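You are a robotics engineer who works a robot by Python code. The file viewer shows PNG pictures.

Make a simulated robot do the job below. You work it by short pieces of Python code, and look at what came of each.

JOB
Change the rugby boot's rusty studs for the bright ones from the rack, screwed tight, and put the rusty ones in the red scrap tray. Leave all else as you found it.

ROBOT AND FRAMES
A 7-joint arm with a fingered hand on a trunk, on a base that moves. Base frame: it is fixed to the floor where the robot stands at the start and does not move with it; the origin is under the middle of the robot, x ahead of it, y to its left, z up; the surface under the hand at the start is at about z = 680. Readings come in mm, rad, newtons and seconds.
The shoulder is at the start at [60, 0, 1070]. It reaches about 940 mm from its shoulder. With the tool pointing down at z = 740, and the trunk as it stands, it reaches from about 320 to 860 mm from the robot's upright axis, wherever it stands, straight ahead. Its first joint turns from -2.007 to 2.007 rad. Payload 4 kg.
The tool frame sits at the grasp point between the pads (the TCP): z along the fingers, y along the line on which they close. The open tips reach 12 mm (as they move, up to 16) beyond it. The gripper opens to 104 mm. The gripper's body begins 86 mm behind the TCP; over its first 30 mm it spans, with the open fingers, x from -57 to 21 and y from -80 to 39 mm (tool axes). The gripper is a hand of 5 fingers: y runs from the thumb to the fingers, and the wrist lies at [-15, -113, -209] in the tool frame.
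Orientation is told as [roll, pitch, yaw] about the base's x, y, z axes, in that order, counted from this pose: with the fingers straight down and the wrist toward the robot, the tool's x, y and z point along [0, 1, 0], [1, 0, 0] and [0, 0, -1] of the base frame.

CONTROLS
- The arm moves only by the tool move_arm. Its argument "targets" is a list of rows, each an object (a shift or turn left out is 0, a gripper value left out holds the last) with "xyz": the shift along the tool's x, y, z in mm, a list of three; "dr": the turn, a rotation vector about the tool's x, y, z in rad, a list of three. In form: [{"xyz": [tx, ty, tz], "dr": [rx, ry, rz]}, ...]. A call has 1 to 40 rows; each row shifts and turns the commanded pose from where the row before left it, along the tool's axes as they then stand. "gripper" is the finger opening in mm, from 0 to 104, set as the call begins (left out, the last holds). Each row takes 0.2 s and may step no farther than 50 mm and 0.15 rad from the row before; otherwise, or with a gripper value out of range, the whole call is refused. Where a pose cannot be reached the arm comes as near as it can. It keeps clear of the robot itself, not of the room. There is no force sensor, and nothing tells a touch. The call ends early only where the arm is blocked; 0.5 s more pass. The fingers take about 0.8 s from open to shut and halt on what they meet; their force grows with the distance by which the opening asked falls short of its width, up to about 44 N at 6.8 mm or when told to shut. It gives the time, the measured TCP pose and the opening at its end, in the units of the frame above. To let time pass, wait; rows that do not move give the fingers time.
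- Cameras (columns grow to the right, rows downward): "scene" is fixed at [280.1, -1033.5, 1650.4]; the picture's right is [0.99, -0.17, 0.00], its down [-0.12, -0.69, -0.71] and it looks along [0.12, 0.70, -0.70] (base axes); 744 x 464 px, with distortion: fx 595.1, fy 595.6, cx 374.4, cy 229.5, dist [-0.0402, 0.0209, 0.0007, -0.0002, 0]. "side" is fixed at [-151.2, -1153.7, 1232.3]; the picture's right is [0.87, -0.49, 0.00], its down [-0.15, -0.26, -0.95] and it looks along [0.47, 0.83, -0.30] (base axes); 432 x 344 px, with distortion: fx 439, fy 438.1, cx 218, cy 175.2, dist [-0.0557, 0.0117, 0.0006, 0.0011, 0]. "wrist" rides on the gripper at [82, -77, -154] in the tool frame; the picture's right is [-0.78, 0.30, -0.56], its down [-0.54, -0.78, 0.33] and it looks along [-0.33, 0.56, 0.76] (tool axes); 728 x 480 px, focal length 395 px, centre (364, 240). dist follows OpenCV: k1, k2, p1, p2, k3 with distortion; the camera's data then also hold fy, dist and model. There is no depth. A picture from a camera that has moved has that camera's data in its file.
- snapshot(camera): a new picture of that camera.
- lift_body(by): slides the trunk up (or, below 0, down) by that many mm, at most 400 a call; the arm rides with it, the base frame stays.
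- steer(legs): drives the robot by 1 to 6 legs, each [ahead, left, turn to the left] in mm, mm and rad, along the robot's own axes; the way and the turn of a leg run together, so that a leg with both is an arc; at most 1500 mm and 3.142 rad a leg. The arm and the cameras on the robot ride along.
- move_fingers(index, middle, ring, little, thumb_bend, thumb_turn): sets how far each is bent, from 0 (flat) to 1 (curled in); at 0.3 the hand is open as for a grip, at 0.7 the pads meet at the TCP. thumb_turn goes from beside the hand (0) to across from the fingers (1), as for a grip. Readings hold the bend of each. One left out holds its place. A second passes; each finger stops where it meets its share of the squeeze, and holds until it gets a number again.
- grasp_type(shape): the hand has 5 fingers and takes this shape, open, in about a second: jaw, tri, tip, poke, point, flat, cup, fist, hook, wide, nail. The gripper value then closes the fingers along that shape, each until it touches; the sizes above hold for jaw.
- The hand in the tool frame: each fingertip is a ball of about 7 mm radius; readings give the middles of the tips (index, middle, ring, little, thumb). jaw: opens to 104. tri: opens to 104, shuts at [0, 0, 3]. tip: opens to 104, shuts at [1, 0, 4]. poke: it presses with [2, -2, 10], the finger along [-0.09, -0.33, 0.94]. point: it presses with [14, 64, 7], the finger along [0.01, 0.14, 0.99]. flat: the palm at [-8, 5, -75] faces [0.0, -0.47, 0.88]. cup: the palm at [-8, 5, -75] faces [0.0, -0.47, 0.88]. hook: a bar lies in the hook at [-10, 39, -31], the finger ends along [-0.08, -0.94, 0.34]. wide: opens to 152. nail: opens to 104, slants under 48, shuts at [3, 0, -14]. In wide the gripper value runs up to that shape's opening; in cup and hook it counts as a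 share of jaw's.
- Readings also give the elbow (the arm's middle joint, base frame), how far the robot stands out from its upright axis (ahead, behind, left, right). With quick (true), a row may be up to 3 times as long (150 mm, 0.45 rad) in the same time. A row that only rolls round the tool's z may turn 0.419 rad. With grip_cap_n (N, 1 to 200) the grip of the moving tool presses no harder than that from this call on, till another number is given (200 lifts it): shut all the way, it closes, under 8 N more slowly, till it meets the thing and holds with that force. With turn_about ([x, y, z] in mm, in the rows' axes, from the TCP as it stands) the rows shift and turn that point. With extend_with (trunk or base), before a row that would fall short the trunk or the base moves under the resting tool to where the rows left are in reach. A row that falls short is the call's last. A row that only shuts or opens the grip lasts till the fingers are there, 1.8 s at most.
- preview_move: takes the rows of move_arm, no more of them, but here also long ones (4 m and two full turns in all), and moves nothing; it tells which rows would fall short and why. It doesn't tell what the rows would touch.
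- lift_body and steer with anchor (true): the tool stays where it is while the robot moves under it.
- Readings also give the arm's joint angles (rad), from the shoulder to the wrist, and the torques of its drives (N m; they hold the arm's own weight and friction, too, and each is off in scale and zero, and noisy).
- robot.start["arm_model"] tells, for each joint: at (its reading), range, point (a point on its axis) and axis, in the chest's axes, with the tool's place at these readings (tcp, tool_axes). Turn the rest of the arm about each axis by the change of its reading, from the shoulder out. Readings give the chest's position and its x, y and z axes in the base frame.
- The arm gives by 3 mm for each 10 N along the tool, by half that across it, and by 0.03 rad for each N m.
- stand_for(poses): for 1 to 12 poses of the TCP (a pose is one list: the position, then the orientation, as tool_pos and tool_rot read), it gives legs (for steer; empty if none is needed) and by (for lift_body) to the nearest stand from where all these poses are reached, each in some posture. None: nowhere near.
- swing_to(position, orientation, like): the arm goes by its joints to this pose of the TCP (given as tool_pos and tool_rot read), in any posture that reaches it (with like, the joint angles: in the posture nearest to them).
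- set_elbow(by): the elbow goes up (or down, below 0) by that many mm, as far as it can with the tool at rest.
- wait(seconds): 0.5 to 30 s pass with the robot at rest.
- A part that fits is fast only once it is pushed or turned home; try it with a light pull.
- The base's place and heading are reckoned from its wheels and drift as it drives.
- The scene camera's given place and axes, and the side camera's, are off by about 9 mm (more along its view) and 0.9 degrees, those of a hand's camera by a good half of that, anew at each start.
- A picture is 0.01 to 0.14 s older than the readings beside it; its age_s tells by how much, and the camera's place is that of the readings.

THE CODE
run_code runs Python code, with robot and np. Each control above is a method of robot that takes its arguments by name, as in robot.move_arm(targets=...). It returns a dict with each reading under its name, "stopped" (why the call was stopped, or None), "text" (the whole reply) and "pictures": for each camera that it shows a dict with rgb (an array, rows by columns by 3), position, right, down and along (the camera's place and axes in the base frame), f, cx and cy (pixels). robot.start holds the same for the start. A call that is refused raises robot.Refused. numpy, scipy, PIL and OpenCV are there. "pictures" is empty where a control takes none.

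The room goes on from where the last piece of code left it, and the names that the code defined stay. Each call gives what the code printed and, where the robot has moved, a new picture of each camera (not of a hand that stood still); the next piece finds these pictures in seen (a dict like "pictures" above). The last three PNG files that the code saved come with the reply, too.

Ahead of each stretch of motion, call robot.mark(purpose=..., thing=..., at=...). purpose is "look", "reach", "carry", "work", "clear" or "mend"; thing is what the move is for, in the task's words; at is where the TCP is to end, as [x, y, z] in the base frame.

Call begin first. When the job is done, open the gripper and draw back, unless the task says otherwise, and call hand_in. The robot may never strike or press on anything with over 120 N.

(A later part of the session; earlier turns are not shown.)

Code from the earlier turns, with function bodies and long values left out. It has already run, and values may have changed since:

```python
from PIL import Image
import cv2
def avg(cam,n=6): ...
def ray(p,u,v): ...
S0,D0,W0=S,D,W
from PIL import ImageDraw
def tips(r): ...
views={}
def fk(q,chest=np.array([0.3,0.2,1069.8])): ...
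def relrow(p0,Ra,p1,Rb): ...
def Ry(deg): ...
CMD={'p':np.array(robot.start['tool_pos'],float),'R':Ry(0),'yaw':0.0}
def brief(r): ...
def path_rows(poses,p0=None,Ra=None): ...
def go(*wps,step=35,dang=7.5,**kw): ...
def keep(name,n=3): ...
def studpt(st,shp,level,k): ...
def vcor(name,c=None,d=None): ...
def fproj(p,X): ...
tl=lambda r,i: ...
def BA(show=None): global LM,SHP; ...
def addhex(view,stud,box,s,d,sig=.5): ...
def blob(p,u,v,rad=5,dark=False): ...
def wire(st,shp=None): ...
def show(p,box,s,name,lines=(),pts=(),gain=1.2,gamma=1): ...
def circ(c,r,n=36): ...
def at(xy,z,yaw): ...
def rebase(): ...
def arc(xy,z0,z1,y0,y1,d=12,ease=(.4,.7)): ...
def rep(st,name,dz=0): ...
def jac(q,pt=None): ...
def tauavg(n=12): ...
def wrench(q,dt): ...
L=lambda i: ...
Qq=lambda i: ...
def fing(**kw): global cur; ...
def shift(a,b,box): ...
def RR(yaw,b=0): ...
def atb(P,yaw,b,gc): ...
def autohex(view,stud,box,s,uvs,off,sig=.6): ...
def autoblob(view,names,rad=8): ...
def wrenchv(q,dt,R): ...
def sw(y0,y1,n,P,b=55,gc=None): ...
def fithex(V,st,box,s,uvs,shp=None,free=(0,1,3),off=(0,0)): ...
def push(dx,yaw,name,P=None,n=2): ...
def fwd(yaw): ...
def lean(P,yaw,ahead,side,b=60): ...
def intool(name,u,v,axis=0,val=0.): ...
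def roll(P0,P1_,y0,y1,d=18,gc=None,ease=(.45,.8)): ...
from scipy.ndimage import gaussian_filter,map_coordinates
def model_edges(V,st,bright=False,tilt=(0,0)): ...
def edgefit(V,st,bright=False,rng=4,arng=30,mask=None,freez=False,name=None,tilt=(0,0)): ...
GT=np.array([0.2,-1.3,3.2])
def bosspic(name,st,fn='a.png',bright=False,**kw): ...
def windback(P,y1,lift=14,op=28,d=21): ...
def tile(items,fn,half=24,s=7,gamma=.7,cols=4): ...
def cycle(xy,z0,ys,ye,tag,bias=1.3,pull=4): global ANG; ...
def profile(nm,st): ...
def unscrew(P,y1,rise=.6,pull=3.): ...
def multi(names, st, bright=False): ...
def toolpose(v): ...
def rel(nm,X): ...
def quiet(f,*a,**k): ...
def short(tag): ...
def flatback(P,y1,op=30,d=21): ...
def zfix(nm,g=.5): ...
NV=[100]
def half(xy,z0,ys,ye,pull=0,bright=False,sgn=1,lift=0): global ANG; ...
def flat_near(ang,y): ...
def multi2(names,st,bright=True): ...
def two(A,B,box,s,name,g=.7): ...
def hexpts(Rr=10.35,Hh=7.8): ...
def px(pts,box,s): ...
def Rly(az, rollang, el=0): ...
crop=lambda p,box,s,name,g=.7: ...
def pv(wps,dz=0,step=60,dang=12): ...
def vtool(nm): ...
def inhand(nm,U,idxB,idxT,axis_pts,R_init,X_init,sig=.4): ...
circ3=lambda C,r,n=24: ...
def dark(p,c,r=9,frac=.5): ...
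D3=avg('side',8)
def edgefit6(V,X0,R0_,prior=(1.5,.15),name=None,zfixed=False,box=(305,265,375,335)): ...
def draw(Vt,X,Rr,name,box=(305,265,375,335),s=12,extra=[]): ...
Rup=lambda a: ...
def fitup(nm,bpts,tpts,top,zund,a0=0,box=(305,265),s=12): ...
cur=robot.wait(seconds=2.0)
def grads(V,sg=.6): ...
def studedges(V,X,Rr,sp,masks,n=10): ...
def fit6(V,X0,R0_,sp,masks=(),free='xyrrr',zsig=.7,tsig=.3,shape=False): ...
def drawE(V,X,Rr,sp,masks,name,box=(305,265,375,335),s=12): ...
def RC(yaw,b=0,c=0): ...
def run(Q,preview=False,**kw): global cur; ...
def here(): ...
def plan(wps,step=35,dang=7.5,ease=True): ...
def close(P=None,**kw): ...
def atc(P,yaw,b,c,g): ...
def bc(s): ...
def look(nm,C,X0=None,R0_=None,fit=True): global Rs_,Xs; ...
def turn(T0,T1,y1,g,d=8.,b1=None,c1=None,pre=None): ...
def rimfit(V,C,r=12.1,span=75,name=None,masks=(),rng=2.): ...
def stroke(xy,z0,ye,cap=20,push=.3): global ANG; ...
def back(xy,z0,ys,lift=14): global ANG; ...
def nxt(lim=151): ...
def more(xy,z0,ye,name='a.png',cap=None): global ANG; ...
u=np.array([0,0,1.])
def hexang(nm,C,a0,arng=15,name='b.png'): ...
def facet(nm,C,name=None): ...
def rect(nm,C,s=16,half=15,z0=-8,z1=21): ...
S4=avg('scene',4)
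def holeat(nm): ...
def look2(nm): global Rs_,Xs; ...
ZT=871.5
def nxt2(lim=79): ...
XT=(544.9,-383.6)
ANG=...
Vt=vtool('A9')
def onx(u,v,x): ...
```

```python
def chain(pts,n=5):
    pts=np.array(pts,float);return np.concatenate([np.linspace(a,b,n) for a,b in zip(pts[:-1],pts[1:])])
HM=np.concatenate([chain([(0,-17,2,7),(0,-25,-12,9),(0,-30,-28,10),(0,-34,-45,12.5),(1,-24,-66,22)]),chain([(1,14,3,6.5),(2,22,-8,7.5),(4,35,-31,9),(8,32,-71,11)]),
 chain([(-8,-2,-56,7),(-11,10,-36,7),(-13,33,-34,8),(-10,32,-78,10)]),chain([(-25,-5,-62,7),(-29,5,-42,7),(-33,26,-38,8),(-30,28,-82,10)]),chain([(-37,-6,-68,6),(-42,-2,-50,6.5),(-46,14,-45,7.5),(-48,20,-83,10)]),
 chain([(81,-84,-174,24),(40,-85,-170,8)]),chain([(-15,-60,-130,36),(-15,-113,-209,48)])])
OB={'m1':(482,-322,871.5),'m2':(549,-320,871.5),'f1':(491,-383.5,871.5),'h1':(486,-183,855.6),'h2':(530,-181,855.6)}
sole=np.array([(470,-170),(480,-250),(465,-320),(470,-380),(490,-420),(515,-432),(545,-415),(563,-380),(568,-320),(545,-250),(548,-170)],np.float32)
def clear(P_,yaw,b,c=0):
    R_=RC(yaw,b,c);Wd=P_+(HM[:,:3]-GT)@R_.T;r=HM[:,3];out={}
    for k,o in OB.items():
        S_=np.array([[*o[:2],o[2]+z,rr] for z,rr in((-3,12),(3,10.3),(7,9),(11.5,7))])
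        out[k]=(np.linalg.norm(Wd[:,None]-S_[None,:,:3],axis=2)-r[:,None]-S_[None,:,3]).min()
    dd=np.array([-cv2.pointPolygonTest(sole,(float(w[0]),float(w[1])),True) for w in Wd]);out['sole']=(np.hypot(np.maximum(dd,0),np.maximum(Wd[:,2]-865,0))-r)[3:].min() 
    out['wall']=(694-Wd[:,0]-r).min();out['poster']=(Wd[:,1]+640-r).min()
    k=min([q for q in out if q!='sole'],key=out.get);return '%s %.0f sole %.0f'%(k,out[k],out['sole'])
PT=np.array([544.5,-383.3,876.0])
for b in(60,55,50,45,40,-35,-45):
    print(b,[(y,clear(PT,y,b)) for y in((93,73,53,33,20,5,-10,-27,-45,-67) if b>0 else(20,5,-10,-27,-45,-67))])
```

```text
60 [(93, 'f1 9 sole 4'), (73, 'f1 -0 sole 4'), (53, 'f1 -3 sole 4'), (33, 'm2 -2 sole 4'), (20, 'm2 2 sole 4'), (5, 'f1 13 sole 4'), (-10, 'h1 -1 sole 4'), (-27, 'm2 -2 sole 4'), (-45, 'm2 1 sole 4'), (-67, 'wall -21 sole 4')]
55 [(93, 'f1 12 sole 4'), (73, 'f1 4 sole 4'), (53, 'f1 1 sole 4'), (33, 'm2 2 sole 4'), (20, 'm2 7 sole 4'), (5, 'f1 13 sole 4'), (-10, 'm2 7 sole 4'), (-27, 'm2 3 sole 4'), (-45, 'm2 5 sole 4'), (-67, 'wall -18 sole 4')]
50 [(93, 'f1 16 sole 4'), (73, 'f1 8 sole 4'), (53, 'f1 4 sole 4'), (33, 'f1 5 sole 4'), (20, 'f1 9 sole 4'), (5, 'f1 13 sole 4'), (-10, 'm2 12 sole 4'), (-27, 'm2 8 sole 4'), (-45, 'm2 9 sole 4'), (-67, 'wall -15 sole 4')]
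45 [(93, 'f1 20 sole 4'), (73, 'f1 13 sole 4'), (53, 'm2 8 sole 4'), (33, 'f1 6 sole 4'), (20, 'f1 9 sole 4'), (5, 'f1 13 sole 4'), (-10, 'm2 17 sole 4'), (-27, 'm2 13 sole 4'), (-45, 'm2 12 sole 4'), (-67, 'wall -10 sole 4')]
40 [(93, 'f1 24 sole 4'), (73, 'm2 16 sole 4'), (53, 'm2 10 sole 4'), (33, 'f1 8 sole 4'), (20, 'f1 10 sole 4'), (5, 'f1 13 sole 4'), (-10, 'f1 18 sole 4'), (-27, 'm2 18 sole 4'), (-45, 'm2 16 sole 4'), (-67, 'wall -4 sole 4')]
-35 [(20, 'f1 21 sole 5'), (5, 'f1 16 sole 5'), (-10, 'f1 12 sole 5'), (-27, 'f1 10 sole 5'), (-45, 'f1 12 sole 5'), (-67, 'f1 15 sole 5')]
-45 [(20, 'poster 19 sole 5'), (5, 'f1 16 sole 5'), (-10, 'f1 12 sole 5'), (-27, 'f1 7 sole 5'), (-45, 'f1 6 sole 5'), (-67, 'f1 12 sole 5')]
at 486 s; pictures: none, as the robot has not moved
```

```python
def knuck(P_,yaw,b):
    Wd=P_+(HM[30:75,:3]-GT)@RC(yaw,b).T;r=HM[30:75,3]
    dd=np.array([-cv2.pointPolygonTest(sole,(float(w[0]),float(w[1])),True) for w in Wd]);return round((np.hypot(np.maximum(dd,0),np.maximum(Wd[:,2]-865,0))-r).min(),1)
for b in(-40,-45): print(b,[(y,knuck(PT,y,b)) for y in(-27,-45,-60,-72)])
BT=-43;PT=np.array([544.7,-383.4,876.2])
Q=[atb(PT+u*2,-100,0,GT),atb(PT+u*6,-92,0,GT)]
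n=11
for t in np.linspace(0,1,n+1)[1:]: Q.append(lean(PT+u*8,-92+(92-25)*t,0,0,BT*t))
r=quiet(run,Q+[lean(PT,y,-1.5,0,BT) for y in range(-27,-76,-7)],preview=True);print(r['text'][:200])
if r['text'].startswith('every') and min(knuck(PT,y,BT) for y in(-27,-45,-60,-72))>3:
    quiet(run,[here()],gripper=31);run(Q)
    keep('U1',4);V=vcor('U1');p,R=toolpose(views['U1'])
    h=edgefit(V,[*PT[:2],ZT+(p[2]-cur['tool_pos'][2])/2,ANG],True,arng=15,name='b.png');print(((h[:3]+[0,0,4.7+8]-(p+R@GT))@RR(CMD['yaw'])).round(1))
```

```text
-40 [(-27, np.float64(19.2)), (-45, np.float64(13.8)), (-60, np.float64(11.9)), (-72, np.float64(10.9))]
-45 [(-27, np.float64(14.7)), (-45, np.float64(9.3)), (-60, np.float64(6.8)), (-72, np.float64(5.3))]
every row is in reach
fingertips at the last pose, as now bent (base frame): [[551.0, -391.0, 876.0], [499.0, -399.0, 915.0], [483.0, -402.0, 909.0], [472.0, -407.0, 904.0], [537.0, -371.0, 874.0]]
stopped None t 491.2 pos [544.9, -386.5, 886.2] rot(deg) [ 42.9  -0.2 -25.1] w 33.5 | cmd [ 544.9 -386.1  886.4] -25.0
  tips [[-0.2, 23.1, 4.0], [-8.0, -3.1, -47.0], [-25.2, -7.0, -56.1], [-37.2, -8.5, -62.0], [0.2, -23.9, 2.7]] bend [0.58, 0.93, 0.95, 0.96, 0.57, 1.0]
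  q [0.661, 1.381, -0.614, 1.127, -1.307, -1.274, 1.908] tau [0.04, -22.77, -2.86, -4.92, 0.82, -0.75, 0.0] elbow [329.2, -210.2, 1252.2] chest [0.9, -1.2, 1188.7]
edgefit [  544.7  -381.4   871.  -1255.2] score 0.72
[-0.1  0.2 -0.7]
at 491 s; pictures: scene, wrist, side, b.png
```

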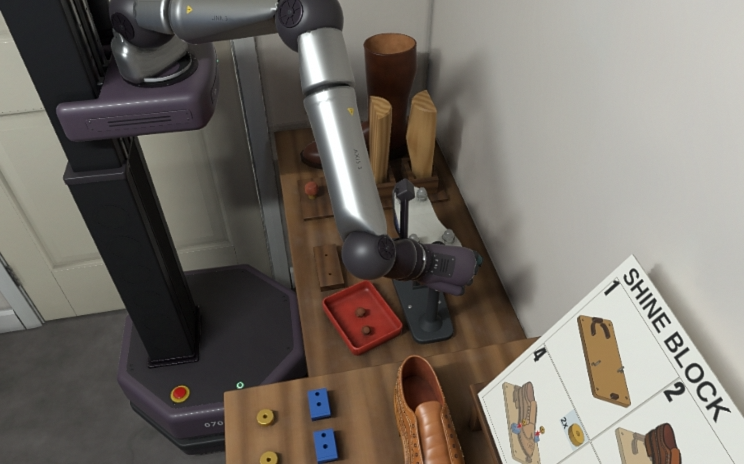

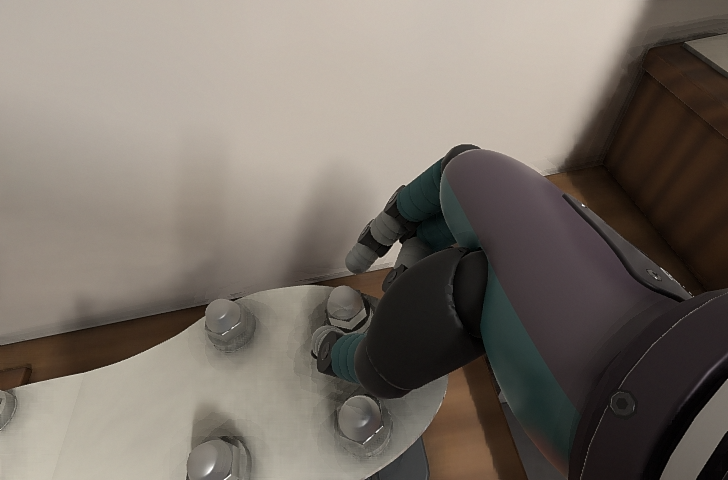

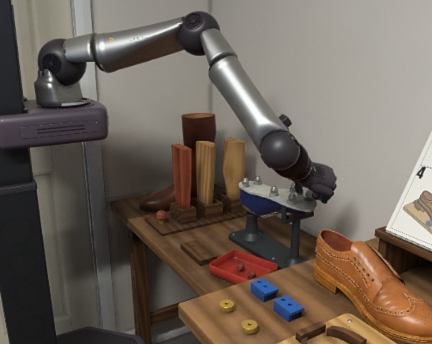

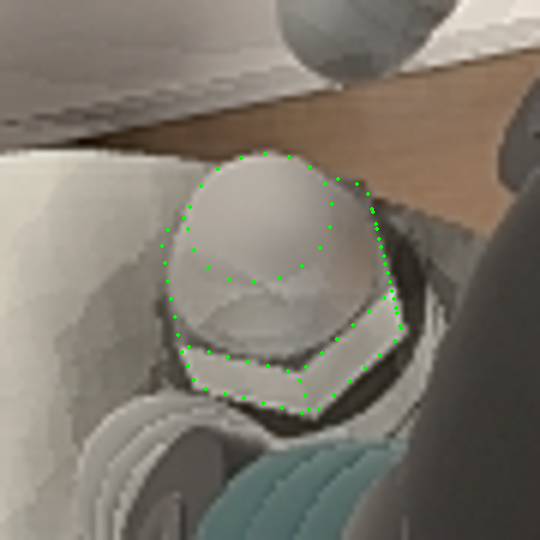

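```python
ANG=h[3]
def hexang2(nm,a0,name='b.png',arng=15):
    keep(nm,3);V=vcor(nm);p,R=toolpose(views[nm]);h=quiet(edgefit,V,[*PT[:2],ZT+(p[2]-cur['tool_pos'][2])/2,a0],True,rng=4,arng=arng,name=name)
    e=(np.array(cur['tool_pos'])-CMD['p']);Ru=RR(CMD['yaw'])
    print(nm,'yaw',round(CMD['yaw']),'hex',h.round(1),'rel x0,y0,z',((h[:3]+[0,0,4.7]-(p+R@GT))@Ru*[1,1,-1]).round(1),'w',cur['gripper_width'],'tips',cur['fingertips'][0],cur['fingertips'][4],'err',(e@Ru*[1,1,-1]).round(1),'tau',cur['joint torques'][3:],cur['stopped']);return h
quiet(run,[lean(PT+u*5,-25,-1,0,BT),lean(PT+u*1.5,-25,-1.5,0,BT),lean(PT,-25,-1.5,0,BT)]);h=hexang2('U2',ANG)
quiet(close,grip_cap_n=200);h=hexang2('U3',ANG)
quiet(run,[lean(PT,y,-1.5,s,BT) for y,s in((-29,.5),(-36,1.5),(-43,2.5),(-48,3))]);h=hexang2('U4',ANG-3,'a.png')
```

```text
U2 yaw -25 hex [  542.9  -383.8   870.6 -1256.6] rel x0,y0,z [-1.8 -0.4  0.7] w 33.5 tips [-0.2, 23.1, 4.0] [0.2, -23.9, 2.7] err [-0.9 -1.2  0.2] tau [-4.41, 0.82, -0.7, -0.01] None
U3 yaw -25 hex [  544.   -383.8   871.5 -1254. ] rel x0,y0,z [-1.7  0.6 -0.3] w 13.1 tips [0.9, 12.4, 3.0] [0.4, -15.1, 1.7] err [ 0.5 -1.   0.3] tau [-5.18, 0.94, -0.73, 0.01] None
U4 yaw -48 hex [  542.7  -382.    871.6 -1257.4] rel x0,y0,z [-2.9  2.9 -0.2] w 14.2 tips [0.9, 14.4, 3.2] [-3.3, -11.7, 1.9] err [ 0.1 -1.1  0.1] tau [-2.7, 0.44, -0.05, -0.12] None
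at 496 s; pictures: scene, wrist, side, b.png, a.png
```

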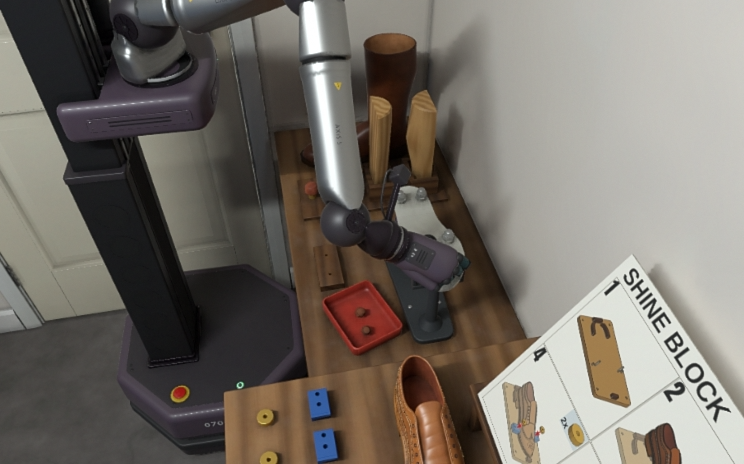

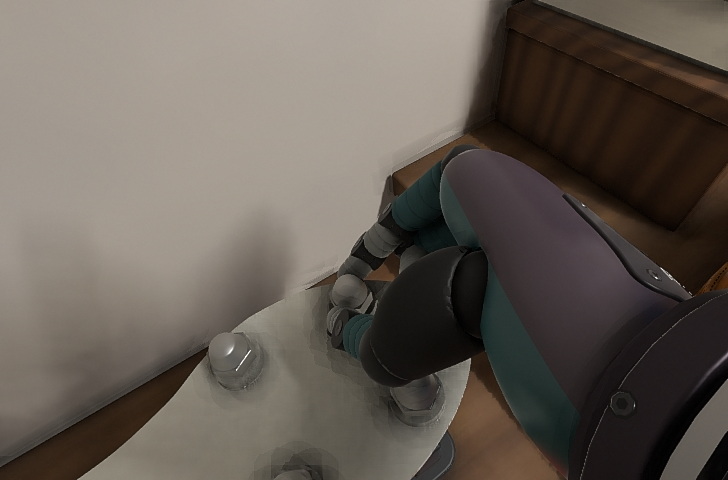

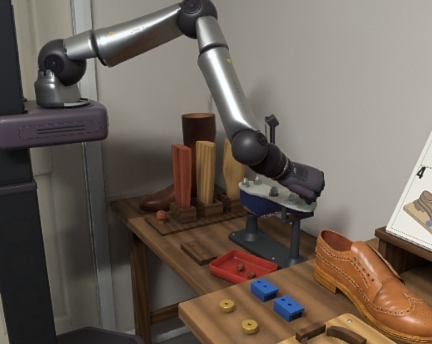

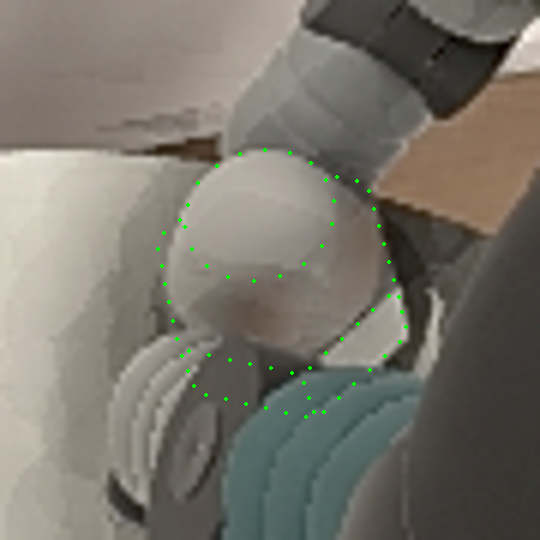

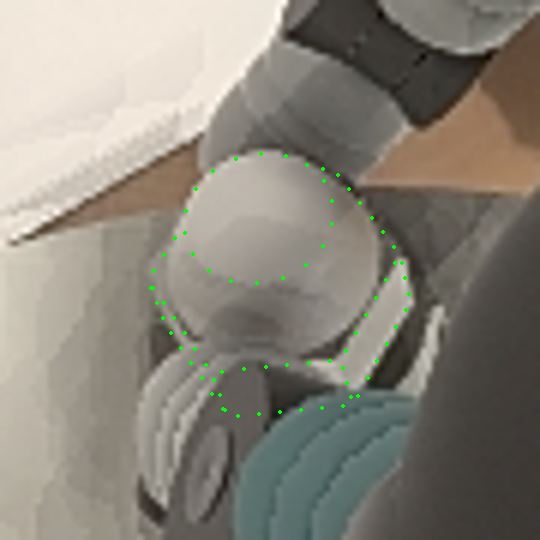

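```python
quiet(run,[lean(PT,y,-1.2,s,BT) for y,s in((-52,3.5),(-57,4.3),(-60,4.7))]);h=hexang2('U5',ANG-10,'b.png')
if abs(cur['fingertips'][4][0])<8 and cur['gripper_width']>9:
    quiet(run,[lean(PT,y,-1.2,s,BT) for y,s in((-64,5.3),(-69,6))]);h=hexang2('U6',h[3]-4,'a.png')
```

```text
U5 yaw -60 hex [  545.2  -383.8   871.2 -1262.4] rel x0,y0,z [-2.6  8.1 -1. ] w 18.1 tips [1.0, 17.5, 3.6] [-2.5, -7.3, -0.2] err [ 0.9 -3.4  1.3] tau [-3.38, 1.11, 0.19, 0.0] None
U6 yaw -69 hex [  544.2  -382.4   871.5 -1271.8] rel x0,y0,z [-3.3  8.6 -0.1] w 18.8 tips [1.2, 18.4, 2.8] [-4.0, -5.4, -1.1] err [ 1.8 -2.6  0.1] tau [-2.1, 1.08, 0.55, 0.07] None
at 498 s; pictures: scene, wrist, side, b.png, a.png
```

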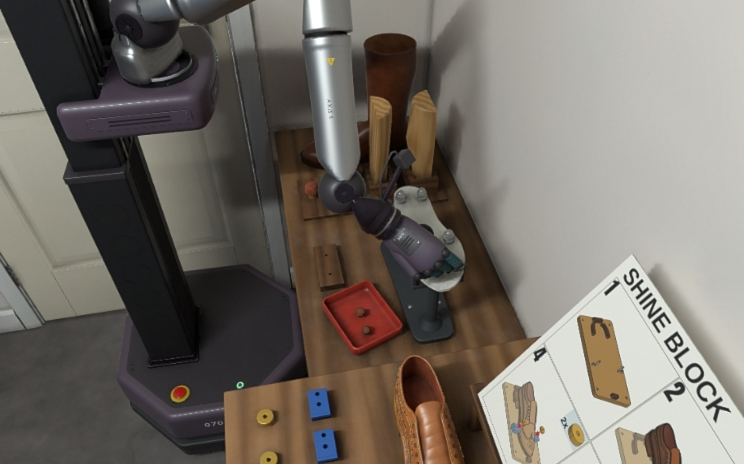

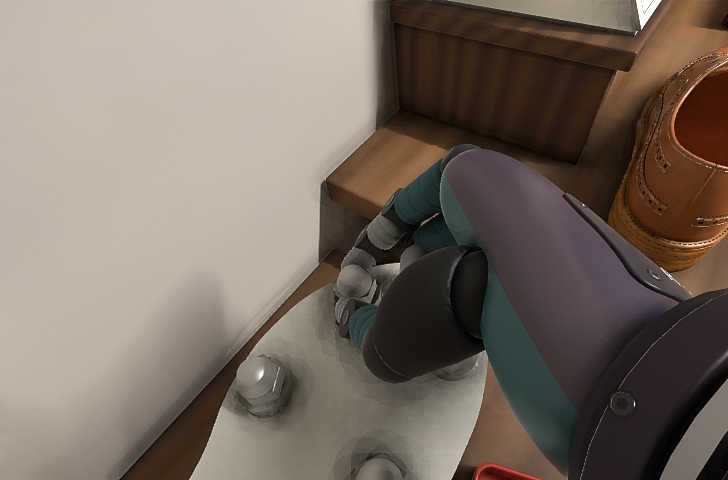

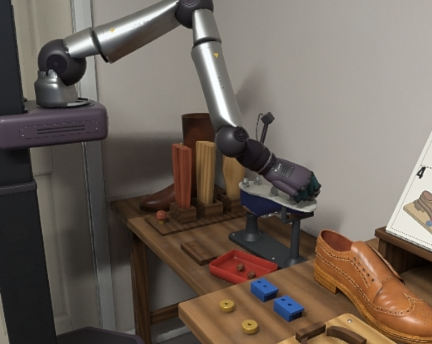

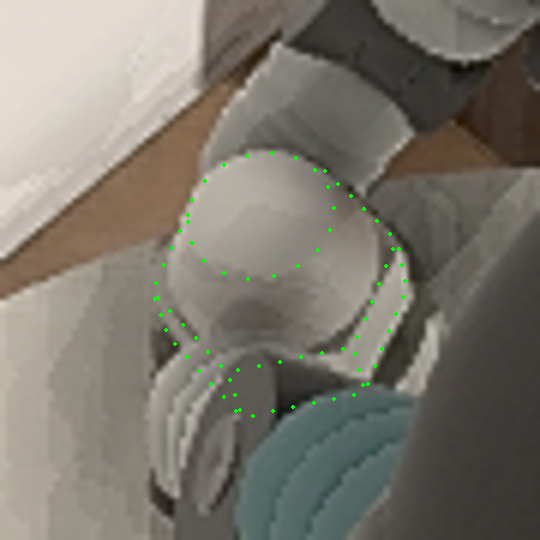

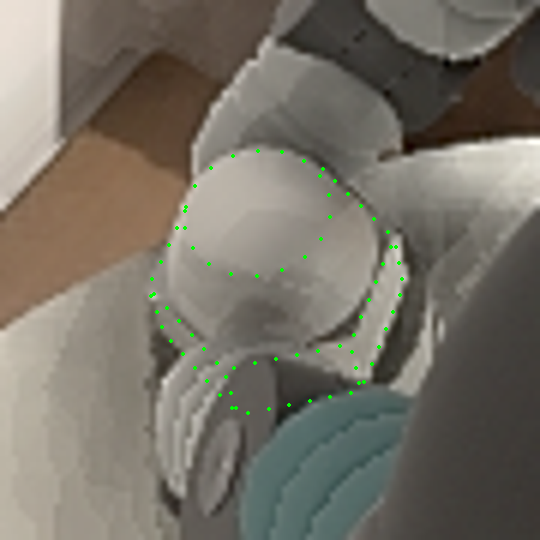

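```python
quiet(run,[lean(PT,y,-1.0,s,BT) for y,s in((-73,7),(-77,8))]);h=hexang2('U7',-1272,'a.png',arng=12)
print(clear(PT,-85,BT),knuck(PT,-85,BT))
```

```text
U7 yaw -77 hex [  543.3  -383.5   871.  -1269.2] rel x0,y0,z [-3.2  8.6 -1. ] w 18.8 tips [1.2, 18.4, 2.8] [-4.0, -6.7, -1.2] err [ 1.1 -1.9  1.5] tau [0.17, 0.8, 0.57, 0.54] None
f1 -1 sole 5 7.6
at 499 s; pictures: scene, wrist, side, a.png
```

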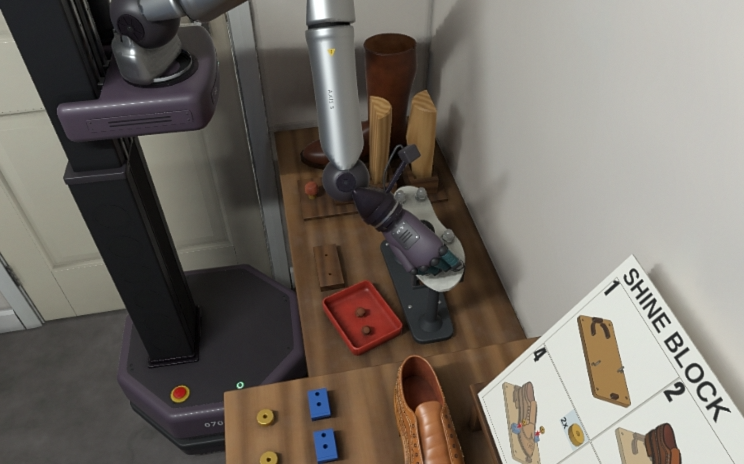

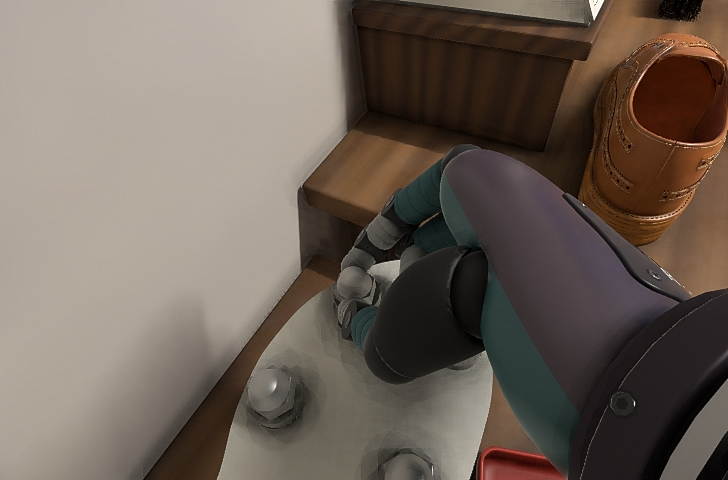

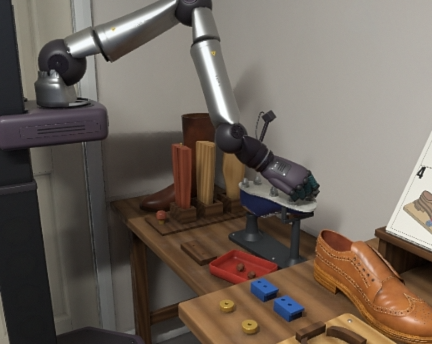

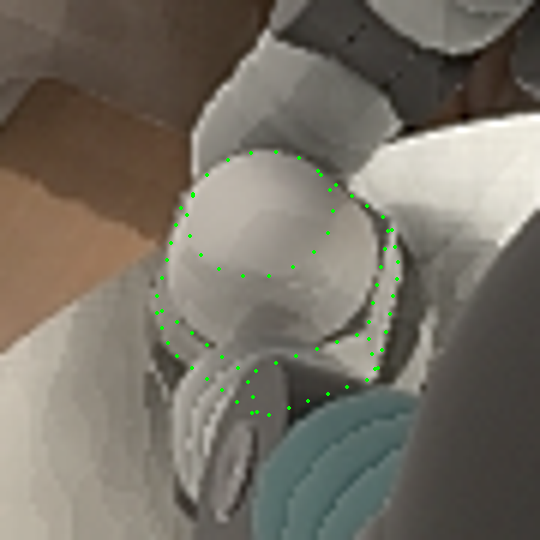

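```python
def topview(nm,C,zoff,s=14,half=14):
    V=vcor(nm);xs=np.arange(-half,half,1/s);Pn=np.array(C)+[0,0,zoff]+xs[None,:,None]*np.array([1.,0,0])-xs[:,None,None]*np.array([0,1.,0]);uv=fproj(V,Pn)
    im=np.stack([map_coordinates(V['rgb'][...,c].astype(float),[uv[...,1],uv[...,0]],order=3) for c in range(3)],-1);return np.clip(im,0,255)
def lineangle(im,a0,s=14,half=14,ks=range(6)):
    g=np.log(gaussian_filter(im.mean(2),3)+20);gy,gx=np.gradient(g);out=[]
    for k in ks:
        best=(0,)
        for a in np.arange(a0-12,a0+12.1,.5):
            n=np.radians(a+30+60*k);nv=np.array([np.cos(n),np.sin(n)]);tv=np.array([-nv[1],nv[0]])
            for r in np.arange(8.2,9.7,.1):
                P_=nv*r+np.linspace(-4.3,4.3,18)[:,None]*tv;x,y=(P_[:,0]+half)*s,(half-P_[:,1])*s
                v=abs((map_coordinates(gx,[y,x],order=1)*nv[0]-map_coordinates(gy,[y,x],order=1)*nv[1]).mean())
                if v>best[0]: best=(v,a,r)
        out.append((round((a0+30+60*k)%360),round(best[0]*100,1),round(best[1],1)))
    return out
ims=[]
def pose_of(nm,X): p,R=toolpose(views[nm]);return p+R@np.array(X)
for nm,C,a0 in(('A7',pose_of('A7',[-.2,-1,8]),168),('A8',pose_of('A8',[-.8,-1.2,8]),166),('U1',[544.7,-381.4,871],5),('U5',[545.2,-383.8,871.2],-3),('U6',[544.2,-382.4,871.5],-10),('U7',[543.3,-383.5,871],-10)):
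    im=topview(nm,C,7.8);print(nm,lineangle(im,a0));g=im.mean(2);lo,hi=np.percentile(g,2),np.percentile(g,97)
    I=Image.fromarray((np.clip((im-lo)/(hi-lo),0,1)**.8*255).astype(np.uint8));d=ImageDraw.Draw(I);d.text((5,5),nm,fill=(255,0,0))
    for k in range(6):
        x,y=(14+10.35*np.cos(np.radians(a0+60*k)))*14,(14-10.35*np.sin(np.radians(a0+60*k)))*14;d.ellipse([x-2,y-2,x+2,y+2],fill=(255,0,0))
    ims.append(I)
o=Image.new('RGB',(392*3,392*2))
for i,I in enumerate(ims): o.paste(I,((i%3)*392,(i//3)*392))
o.save('a.png')
```

```text
A7 [(198, np.float64(8.0), np.float64(170.0)), (258, np.float64(1.0), np.float64(180.0)), (318, np.float64(5.5), np.float64(180.0)), (18, np.float64(1.8), np.float64(165.0)), (78, np.float64(2.0), np.float64(179.0)), (138, np.float64(4.7), np.float64(170.0))]
A8 [(196, np.float64(7.9), np.float64(169.0)), (256, np.float64(1.0), np.float64(178.0)), (316, np.float64(4.8), np.float64(165.5)), (16, np.float64(1.7), np.float64(165.5)), (76, np.float64(1.1), np.float64(178.0)), (136, np.float64(3.7), np.float64(169.5))]
U1 [(35, np.float64(0.8), np.float64(13.5)), (95, np.float64(3.2), np.float64(2.5)), (155, np.float64(6.6), np.float64(6.5)), (215, np.float64(6.2), np.float64(5.0)), (275, np.float64(5.7), np.float64(6.5)), (335, np.float64(1.7), np.float64(-7.0))]
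U5 [(27, np.float64(4.0), np.float64(-2.5)), (87, np.float64(2.2), np.float64(-9.0)), (147, np.float64(2.0), np.float64(-4.0)), (207, np.float64(6.4), np.float64(-9.0)), (267, np.float64(5.0), np.float64(-0.5)), (327, np.float64(0.7), np.float64(-10.0))]
U6 [(20, np.float64(4.3), np.float64(-9.5)), (80, np.float64(1.8), np.float64(-12.0)), (140, np.float64(3.4), np.float64(-2.5)), (200, np.float64(6.7), np.float64(-11.0)), (260, np.float64(3.8), np.float64(-9.0)), (320, np.float64(0.8), np.float64(-22.0))]
U7 [(20, np.float64(5.1), np.float64(-12.5)), (80, np.float64(2.3), np.float64(-12.5)), (140, np.float64(4.0), np.float64(-5.0)), (200, np.float64(6.8), np.float64(-10.5)), (260, np.float64(5.8), np.float64(-18.0)), (320, np.float64(0.9), np.float64(-10.0))]
at 499 s; pictures: a.png
```

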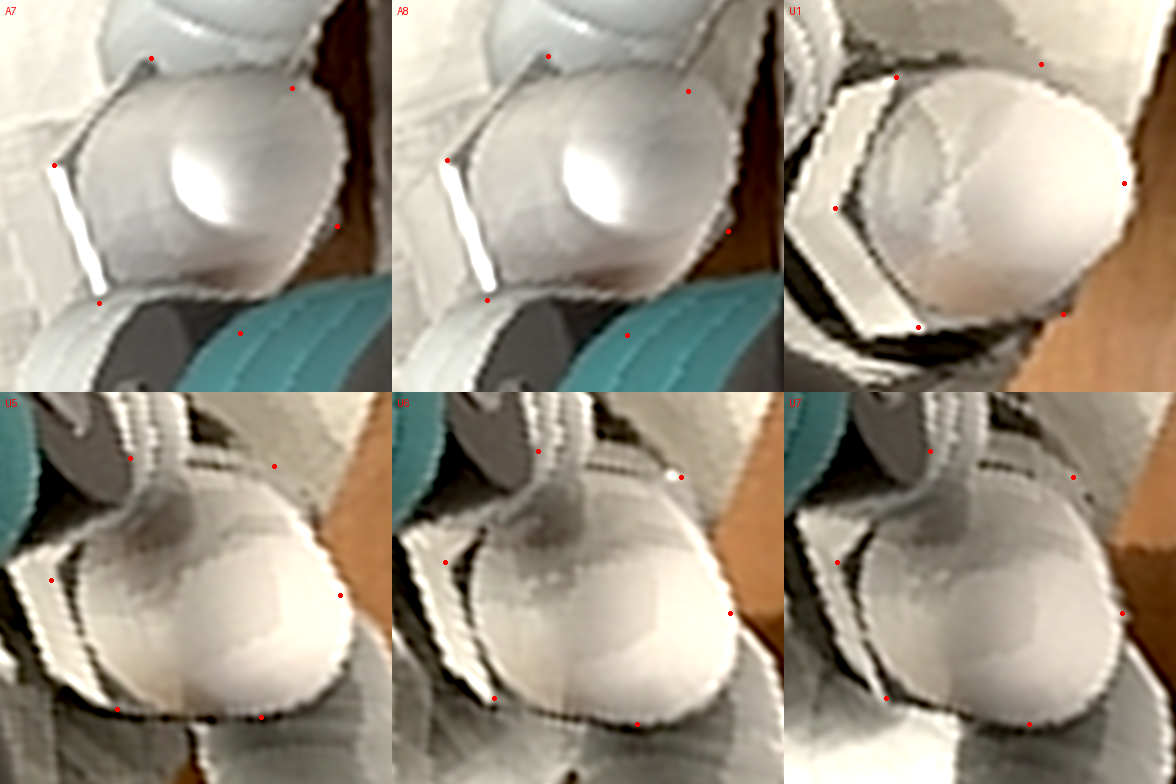

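```python
robot.mark(purpose='clear',thing='rugby boot',at=[385.,-215.,975.])
quiet(run,[lean(PT,-76,-1,7,BT),lean(PT+u*.5,-74,-.7,4,BT),lean(PT+u*1,-72,0,2,BT)],gripper=38)
quiet(run,[lean(PT+u*z,y,0,1,b) for z,y,b in((6,-70,BT),(15,-68,-41),(25,-65,-38))]);short('off')
keep('U8',4);V=vcor('U8');p,R=toolpose(views['U8']);h=edgefit(V,[*PT[:2],ZT+(p[2]-cur['tool_pos'][2])/2,-10],True,arng=15,name='b.png')
print(lineangle(topview('U8',h[:3],7.8),-10))
```

```text
off t 501.4 stop None w 39.6 err [-1.6  0.7 -0.4] tips [-0.1, 26.4, 4.2] [0.7, -27.4, 2.8] elbow [346.1, -133.1, 1343.2]
edgefit [ 544.1 -382.8  871.3  -11.7] score 0.67
[(20, np.float64(4.4), np.float64(-14.5)), (80, np.float64(4.8), np.float64(-7.0)), (140, np.float64(6.1), np.float64(-11.0)), (200, np.float64(6.1), np.float64(-11.5)), (260, np.float64(3.4), np.float64(-2.0)), (320, np.float64(1.2), np.float64(-22.0))]
at 501 s; pictures: scene, wrist, side, b.png
```

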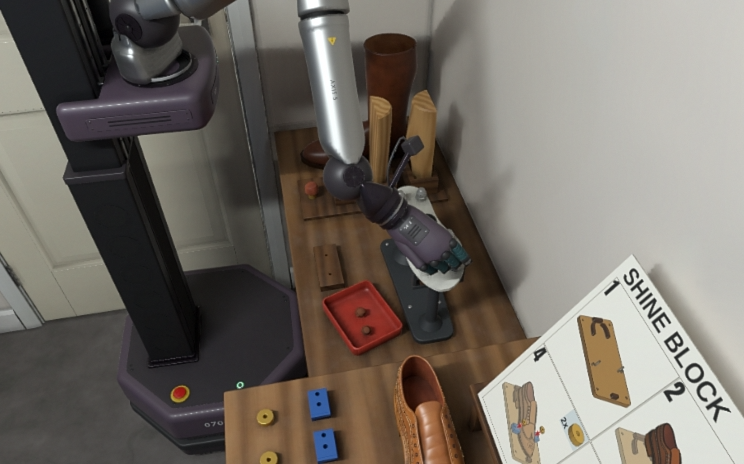

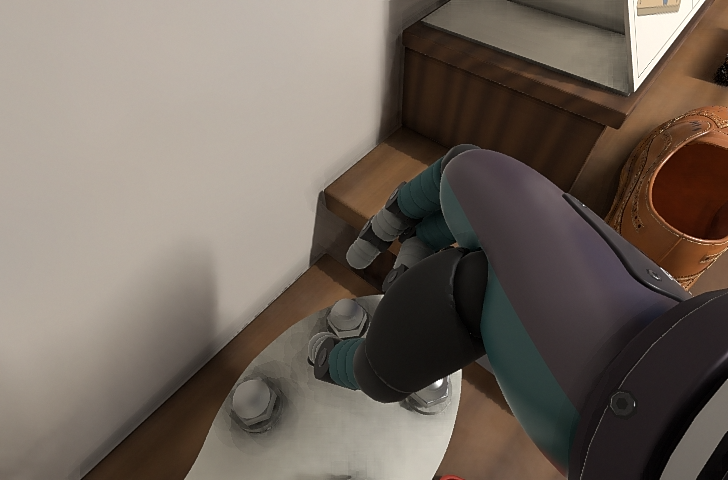

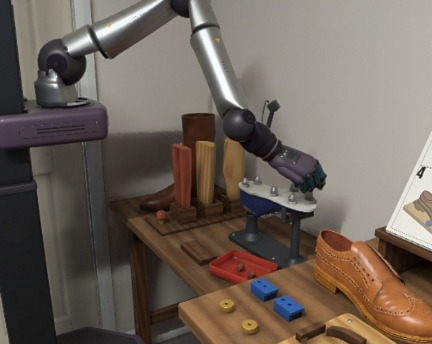

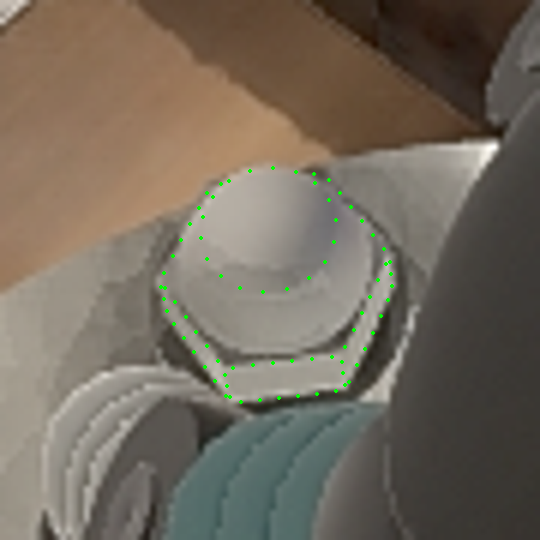

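```python
Q=plan([(525,-368,945,-60,-28),(450,-295,975,-45,-10),(385,-215,975,-35,0)],step=32,dang=6.5)
r=quiet(run,Q,preview=True);print(r['text'][:120])
if r['text'].startswith('every'):
    run(Q,gripper=70)
    SF=avg('scene',6);DF=avg('side',6);keep('F',3)
    g=lambda x:x if isinstance(x,dict) else {'rgb':x}
    two(g(S0),SF,(215,20,560,464),2,'s.png',.85);two(g(D0),DF,(100,100,432,344),2,'d.png',.85)
    crop(SF,(300,165,480,365),5,'a.png',.9)
```

```text
every row is in reach
fingertips at the last pose, as now bent (base frame): [[406.0, -229.0, 969.0], [376.0, -219.0, 10
stopped None t 504.8 pos [384.8, -214.2, 974.0] rot(deg) [  0.1  -0.3 -35.2] w 68.2 | cmd [ 385. -215.  975.] -35.0
  tips [[0.1, 41.7, 4.0], [-8.7, -4.4, -46.4], [-25.5, -7.3, -53.9], [-36.1, -8.5, -61.8], [-0.1, -42.7, 2.9]] bend [0.43, 0.93, 0.95, 0.96, 0.44, 1.0]
  q [-0.199, 0.644, -0.929, 2.34, -0.899, -0.517, 1.147] tau [-0.28, -10.86, -2.71, -3.84, 0.3, -0.52, -0.01] elbow [263.5, 40.0, 1467.8] chest [2.1, 1.1, 1188.3]
at 505 s; pictures: scene, wrist, side, s.png, d.png, a.png
```

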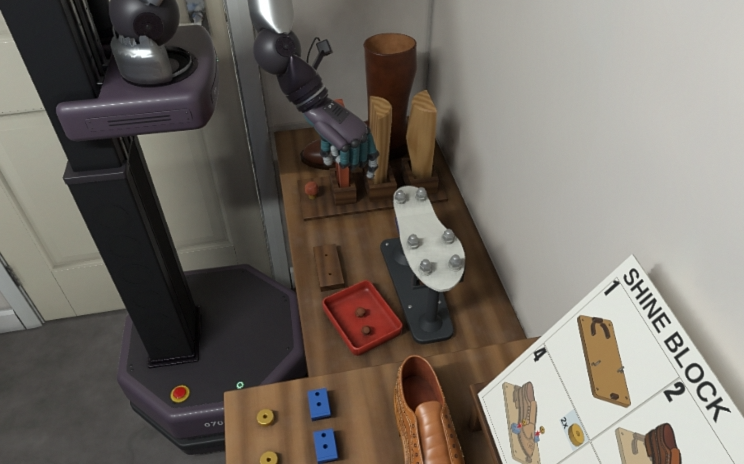

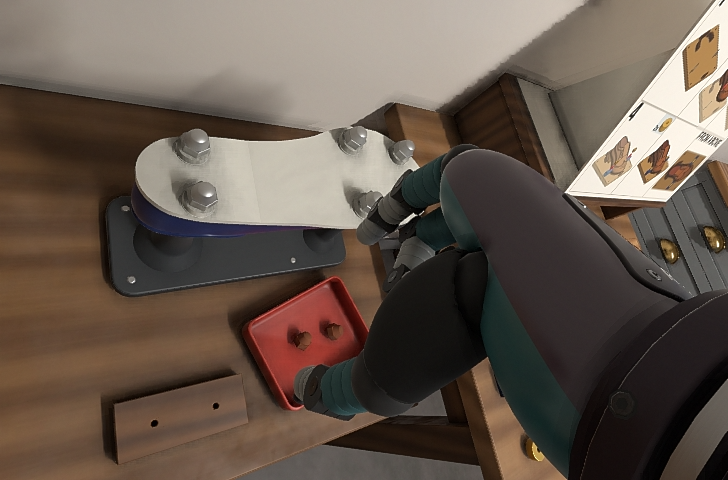

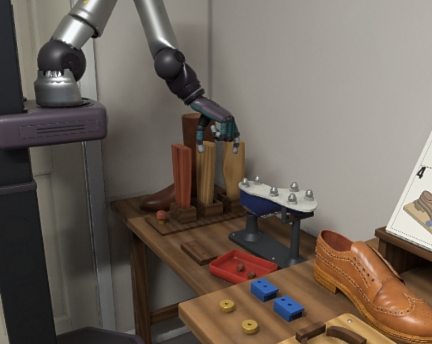

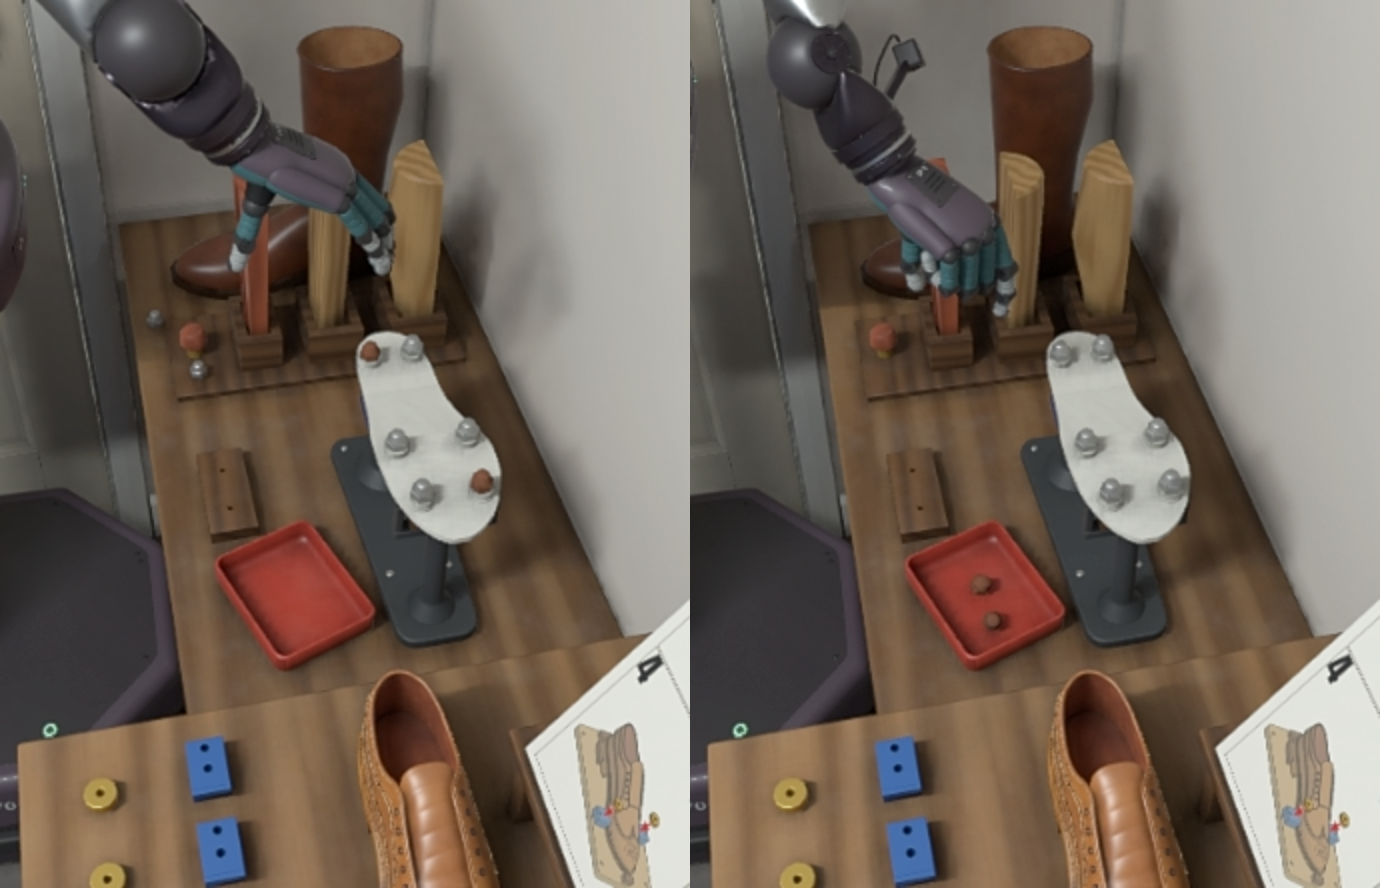

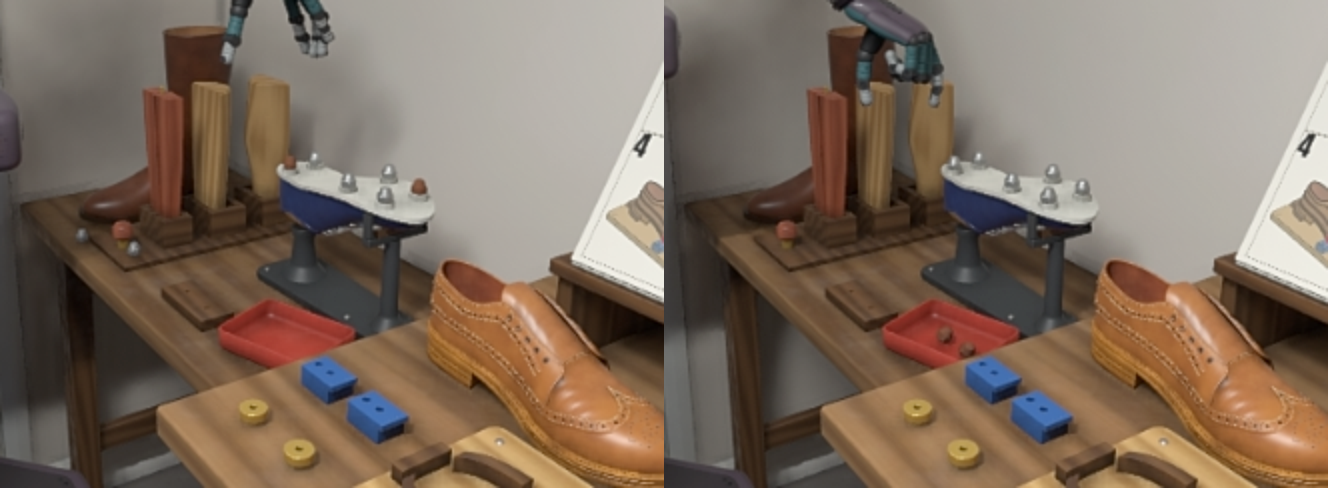

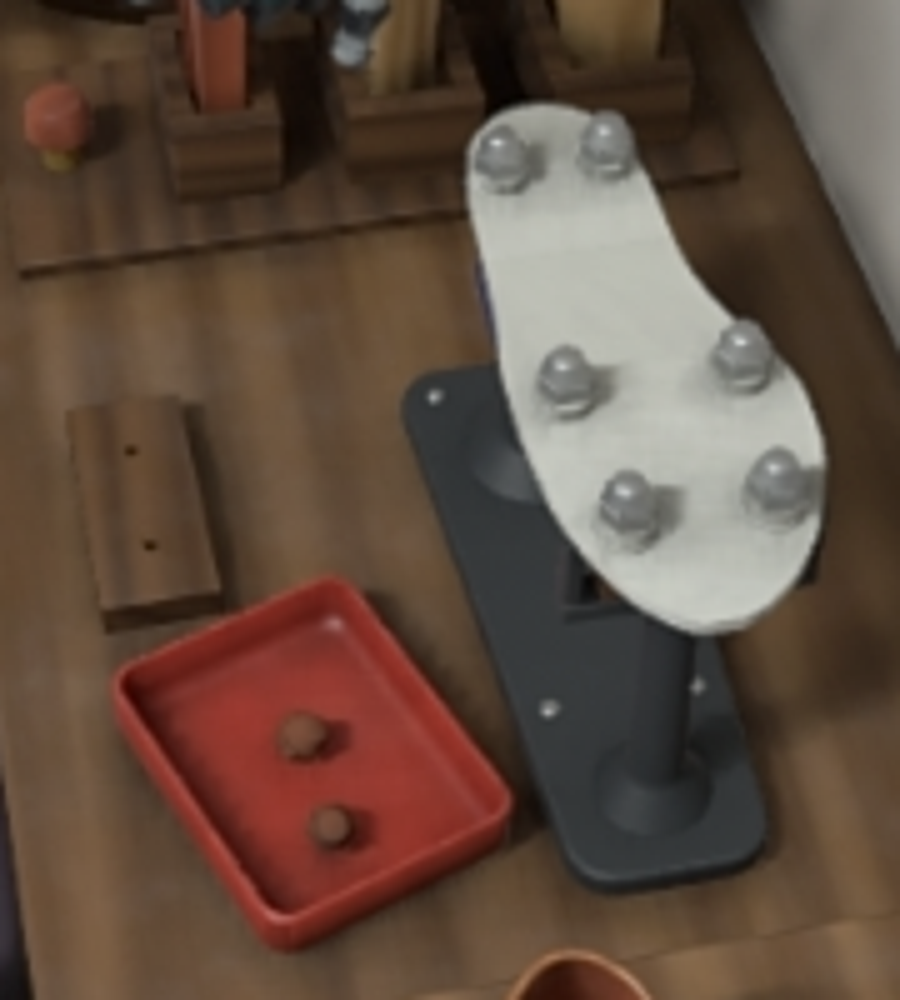

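```python
for nm,L in(('F',dict(heel=(486.4,-183.3,855.6,3),h2=(530,-181.5,855.6,2),m2=(549,-320,871.5,2),toe=(544.5,-383,871.5,-11))),('U8',dict(m2=(549,-320,871.5,2),f1=(491,-383.5,871.5,2))),('A6',dict(f1=(489.5,-384,871.5,2),m1=(481.5,-322,871.5,2)))):
    for k,st in L.items(): print(nm,k,end=' ');edgefit(vcor(nm),list(st),True,arng=24)
```

```text
F heel edgefit [ 486.1 -182.4  855.6    4.6] score 0.5
F h2 edgefit [ 5.292e+02 -1.811e+02  8.556e+02 -5.000e-01] score 0.56
F m2 edgefit [ 548.3 -322.8  871.5    2.1] score 0.59
F toe edgefit [ 543.8 -382.9  871.5  -11.2] score 0.58
U8 m2 edgefit [ 548.  -321.5  871.5    1.6] score 0.53
U8 f1 edgefit [ 488.1 -379.7  871.5   -6.1] score 0.31
A6 f1 edgefit [ 489.2 -384.   871.5    1.7] score 0.54
A6 m1 edgefit [ 4.811e+02 -3.217e+02  8.715e+02 -5.000e-01] score 0.55
at 505 s; pictures: none, as the robot has not moved
```

```python
two(S4,SF,(412,252,442,282),20,'s.png',1.);two(D3,DF,(280,185,305,210),24,'d.png',1.)
show(vcor('U8'),(390,350,480,440),8,'a.png',gamma=.8,lines=wire([490.3,-383.8,871.3,1.7]))
```

```text
Traceback (most recent call last):
  File "code162", line 3, in <module>
    show(vcor('U8'),(390,350,480,440),8,'a.png',gamma=.8,lines=wire([490.3,-383.8,871.3,1.7]))
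    ~~~~^^^^^^^^^^^^^^^^^^^^^^^^^^^^^^^^^^^^^^^^^^^^^^^^^^^^^^^^^^^^^^^^^^^^^^^^^^^^^^^^^^^^^^
  File "code11", line 18, in show
    for A,B in lines: d.line([f(A),f(B)],fill=(0,255,0))
                              ~^^^
  File "code11", line 17, in <lambda>
    f=lambda X:tuple((fproj(p,X)+.5-box[:2])*s)
                      ~~~~~^^^^^
  File "code10", line 20, in fproj
    X=np.asarray(X,float)-p['position'];z=X@p['along'];x=X@p['right']/z;y=X@p['down']/z
      ~~~~~~~~~~~~~~~~~~~^~~~~~~~~~~~~~
ValueError: operands could not be broadcast together with shapes (6,) (3,)
at 505 s; pictures: s.png, d.png
```

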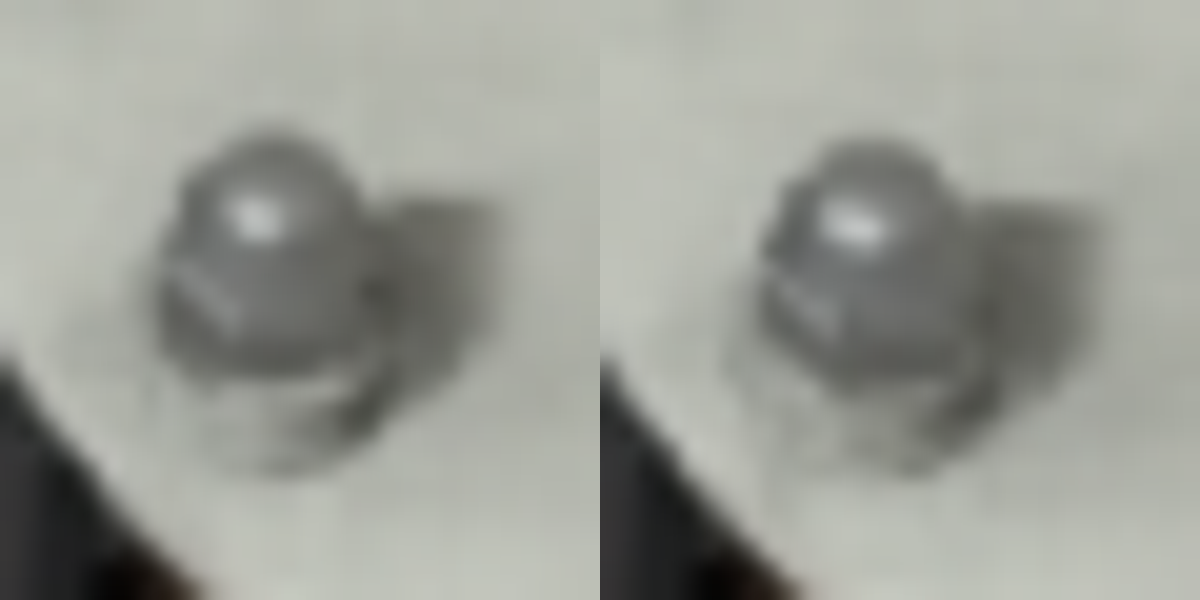

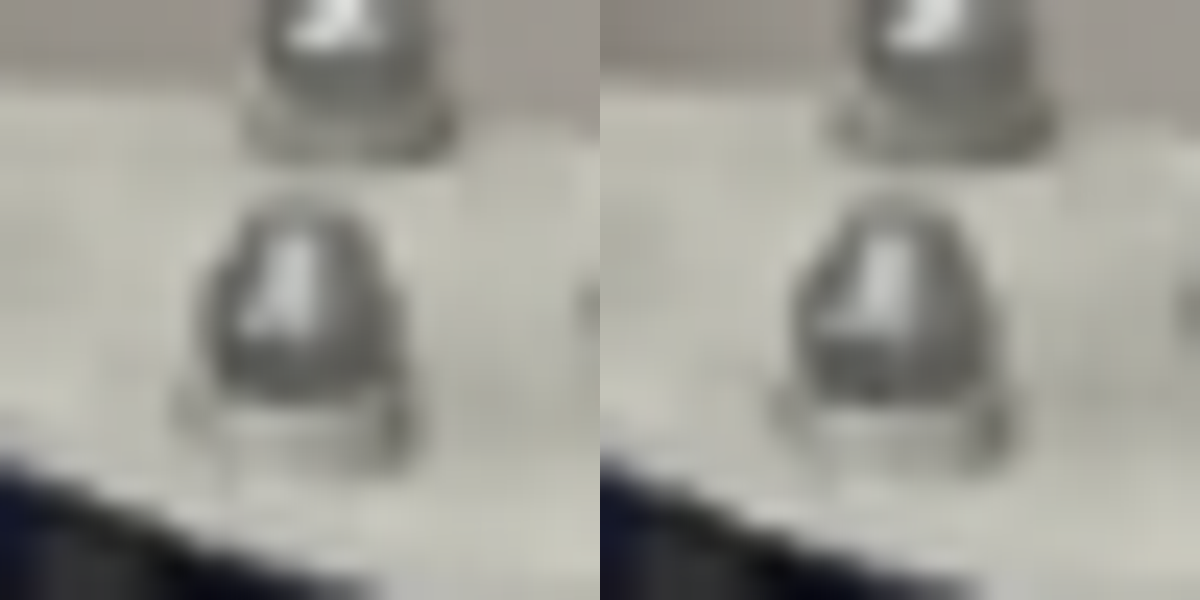

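Request:
hand_in()

```text
Handed in.
```

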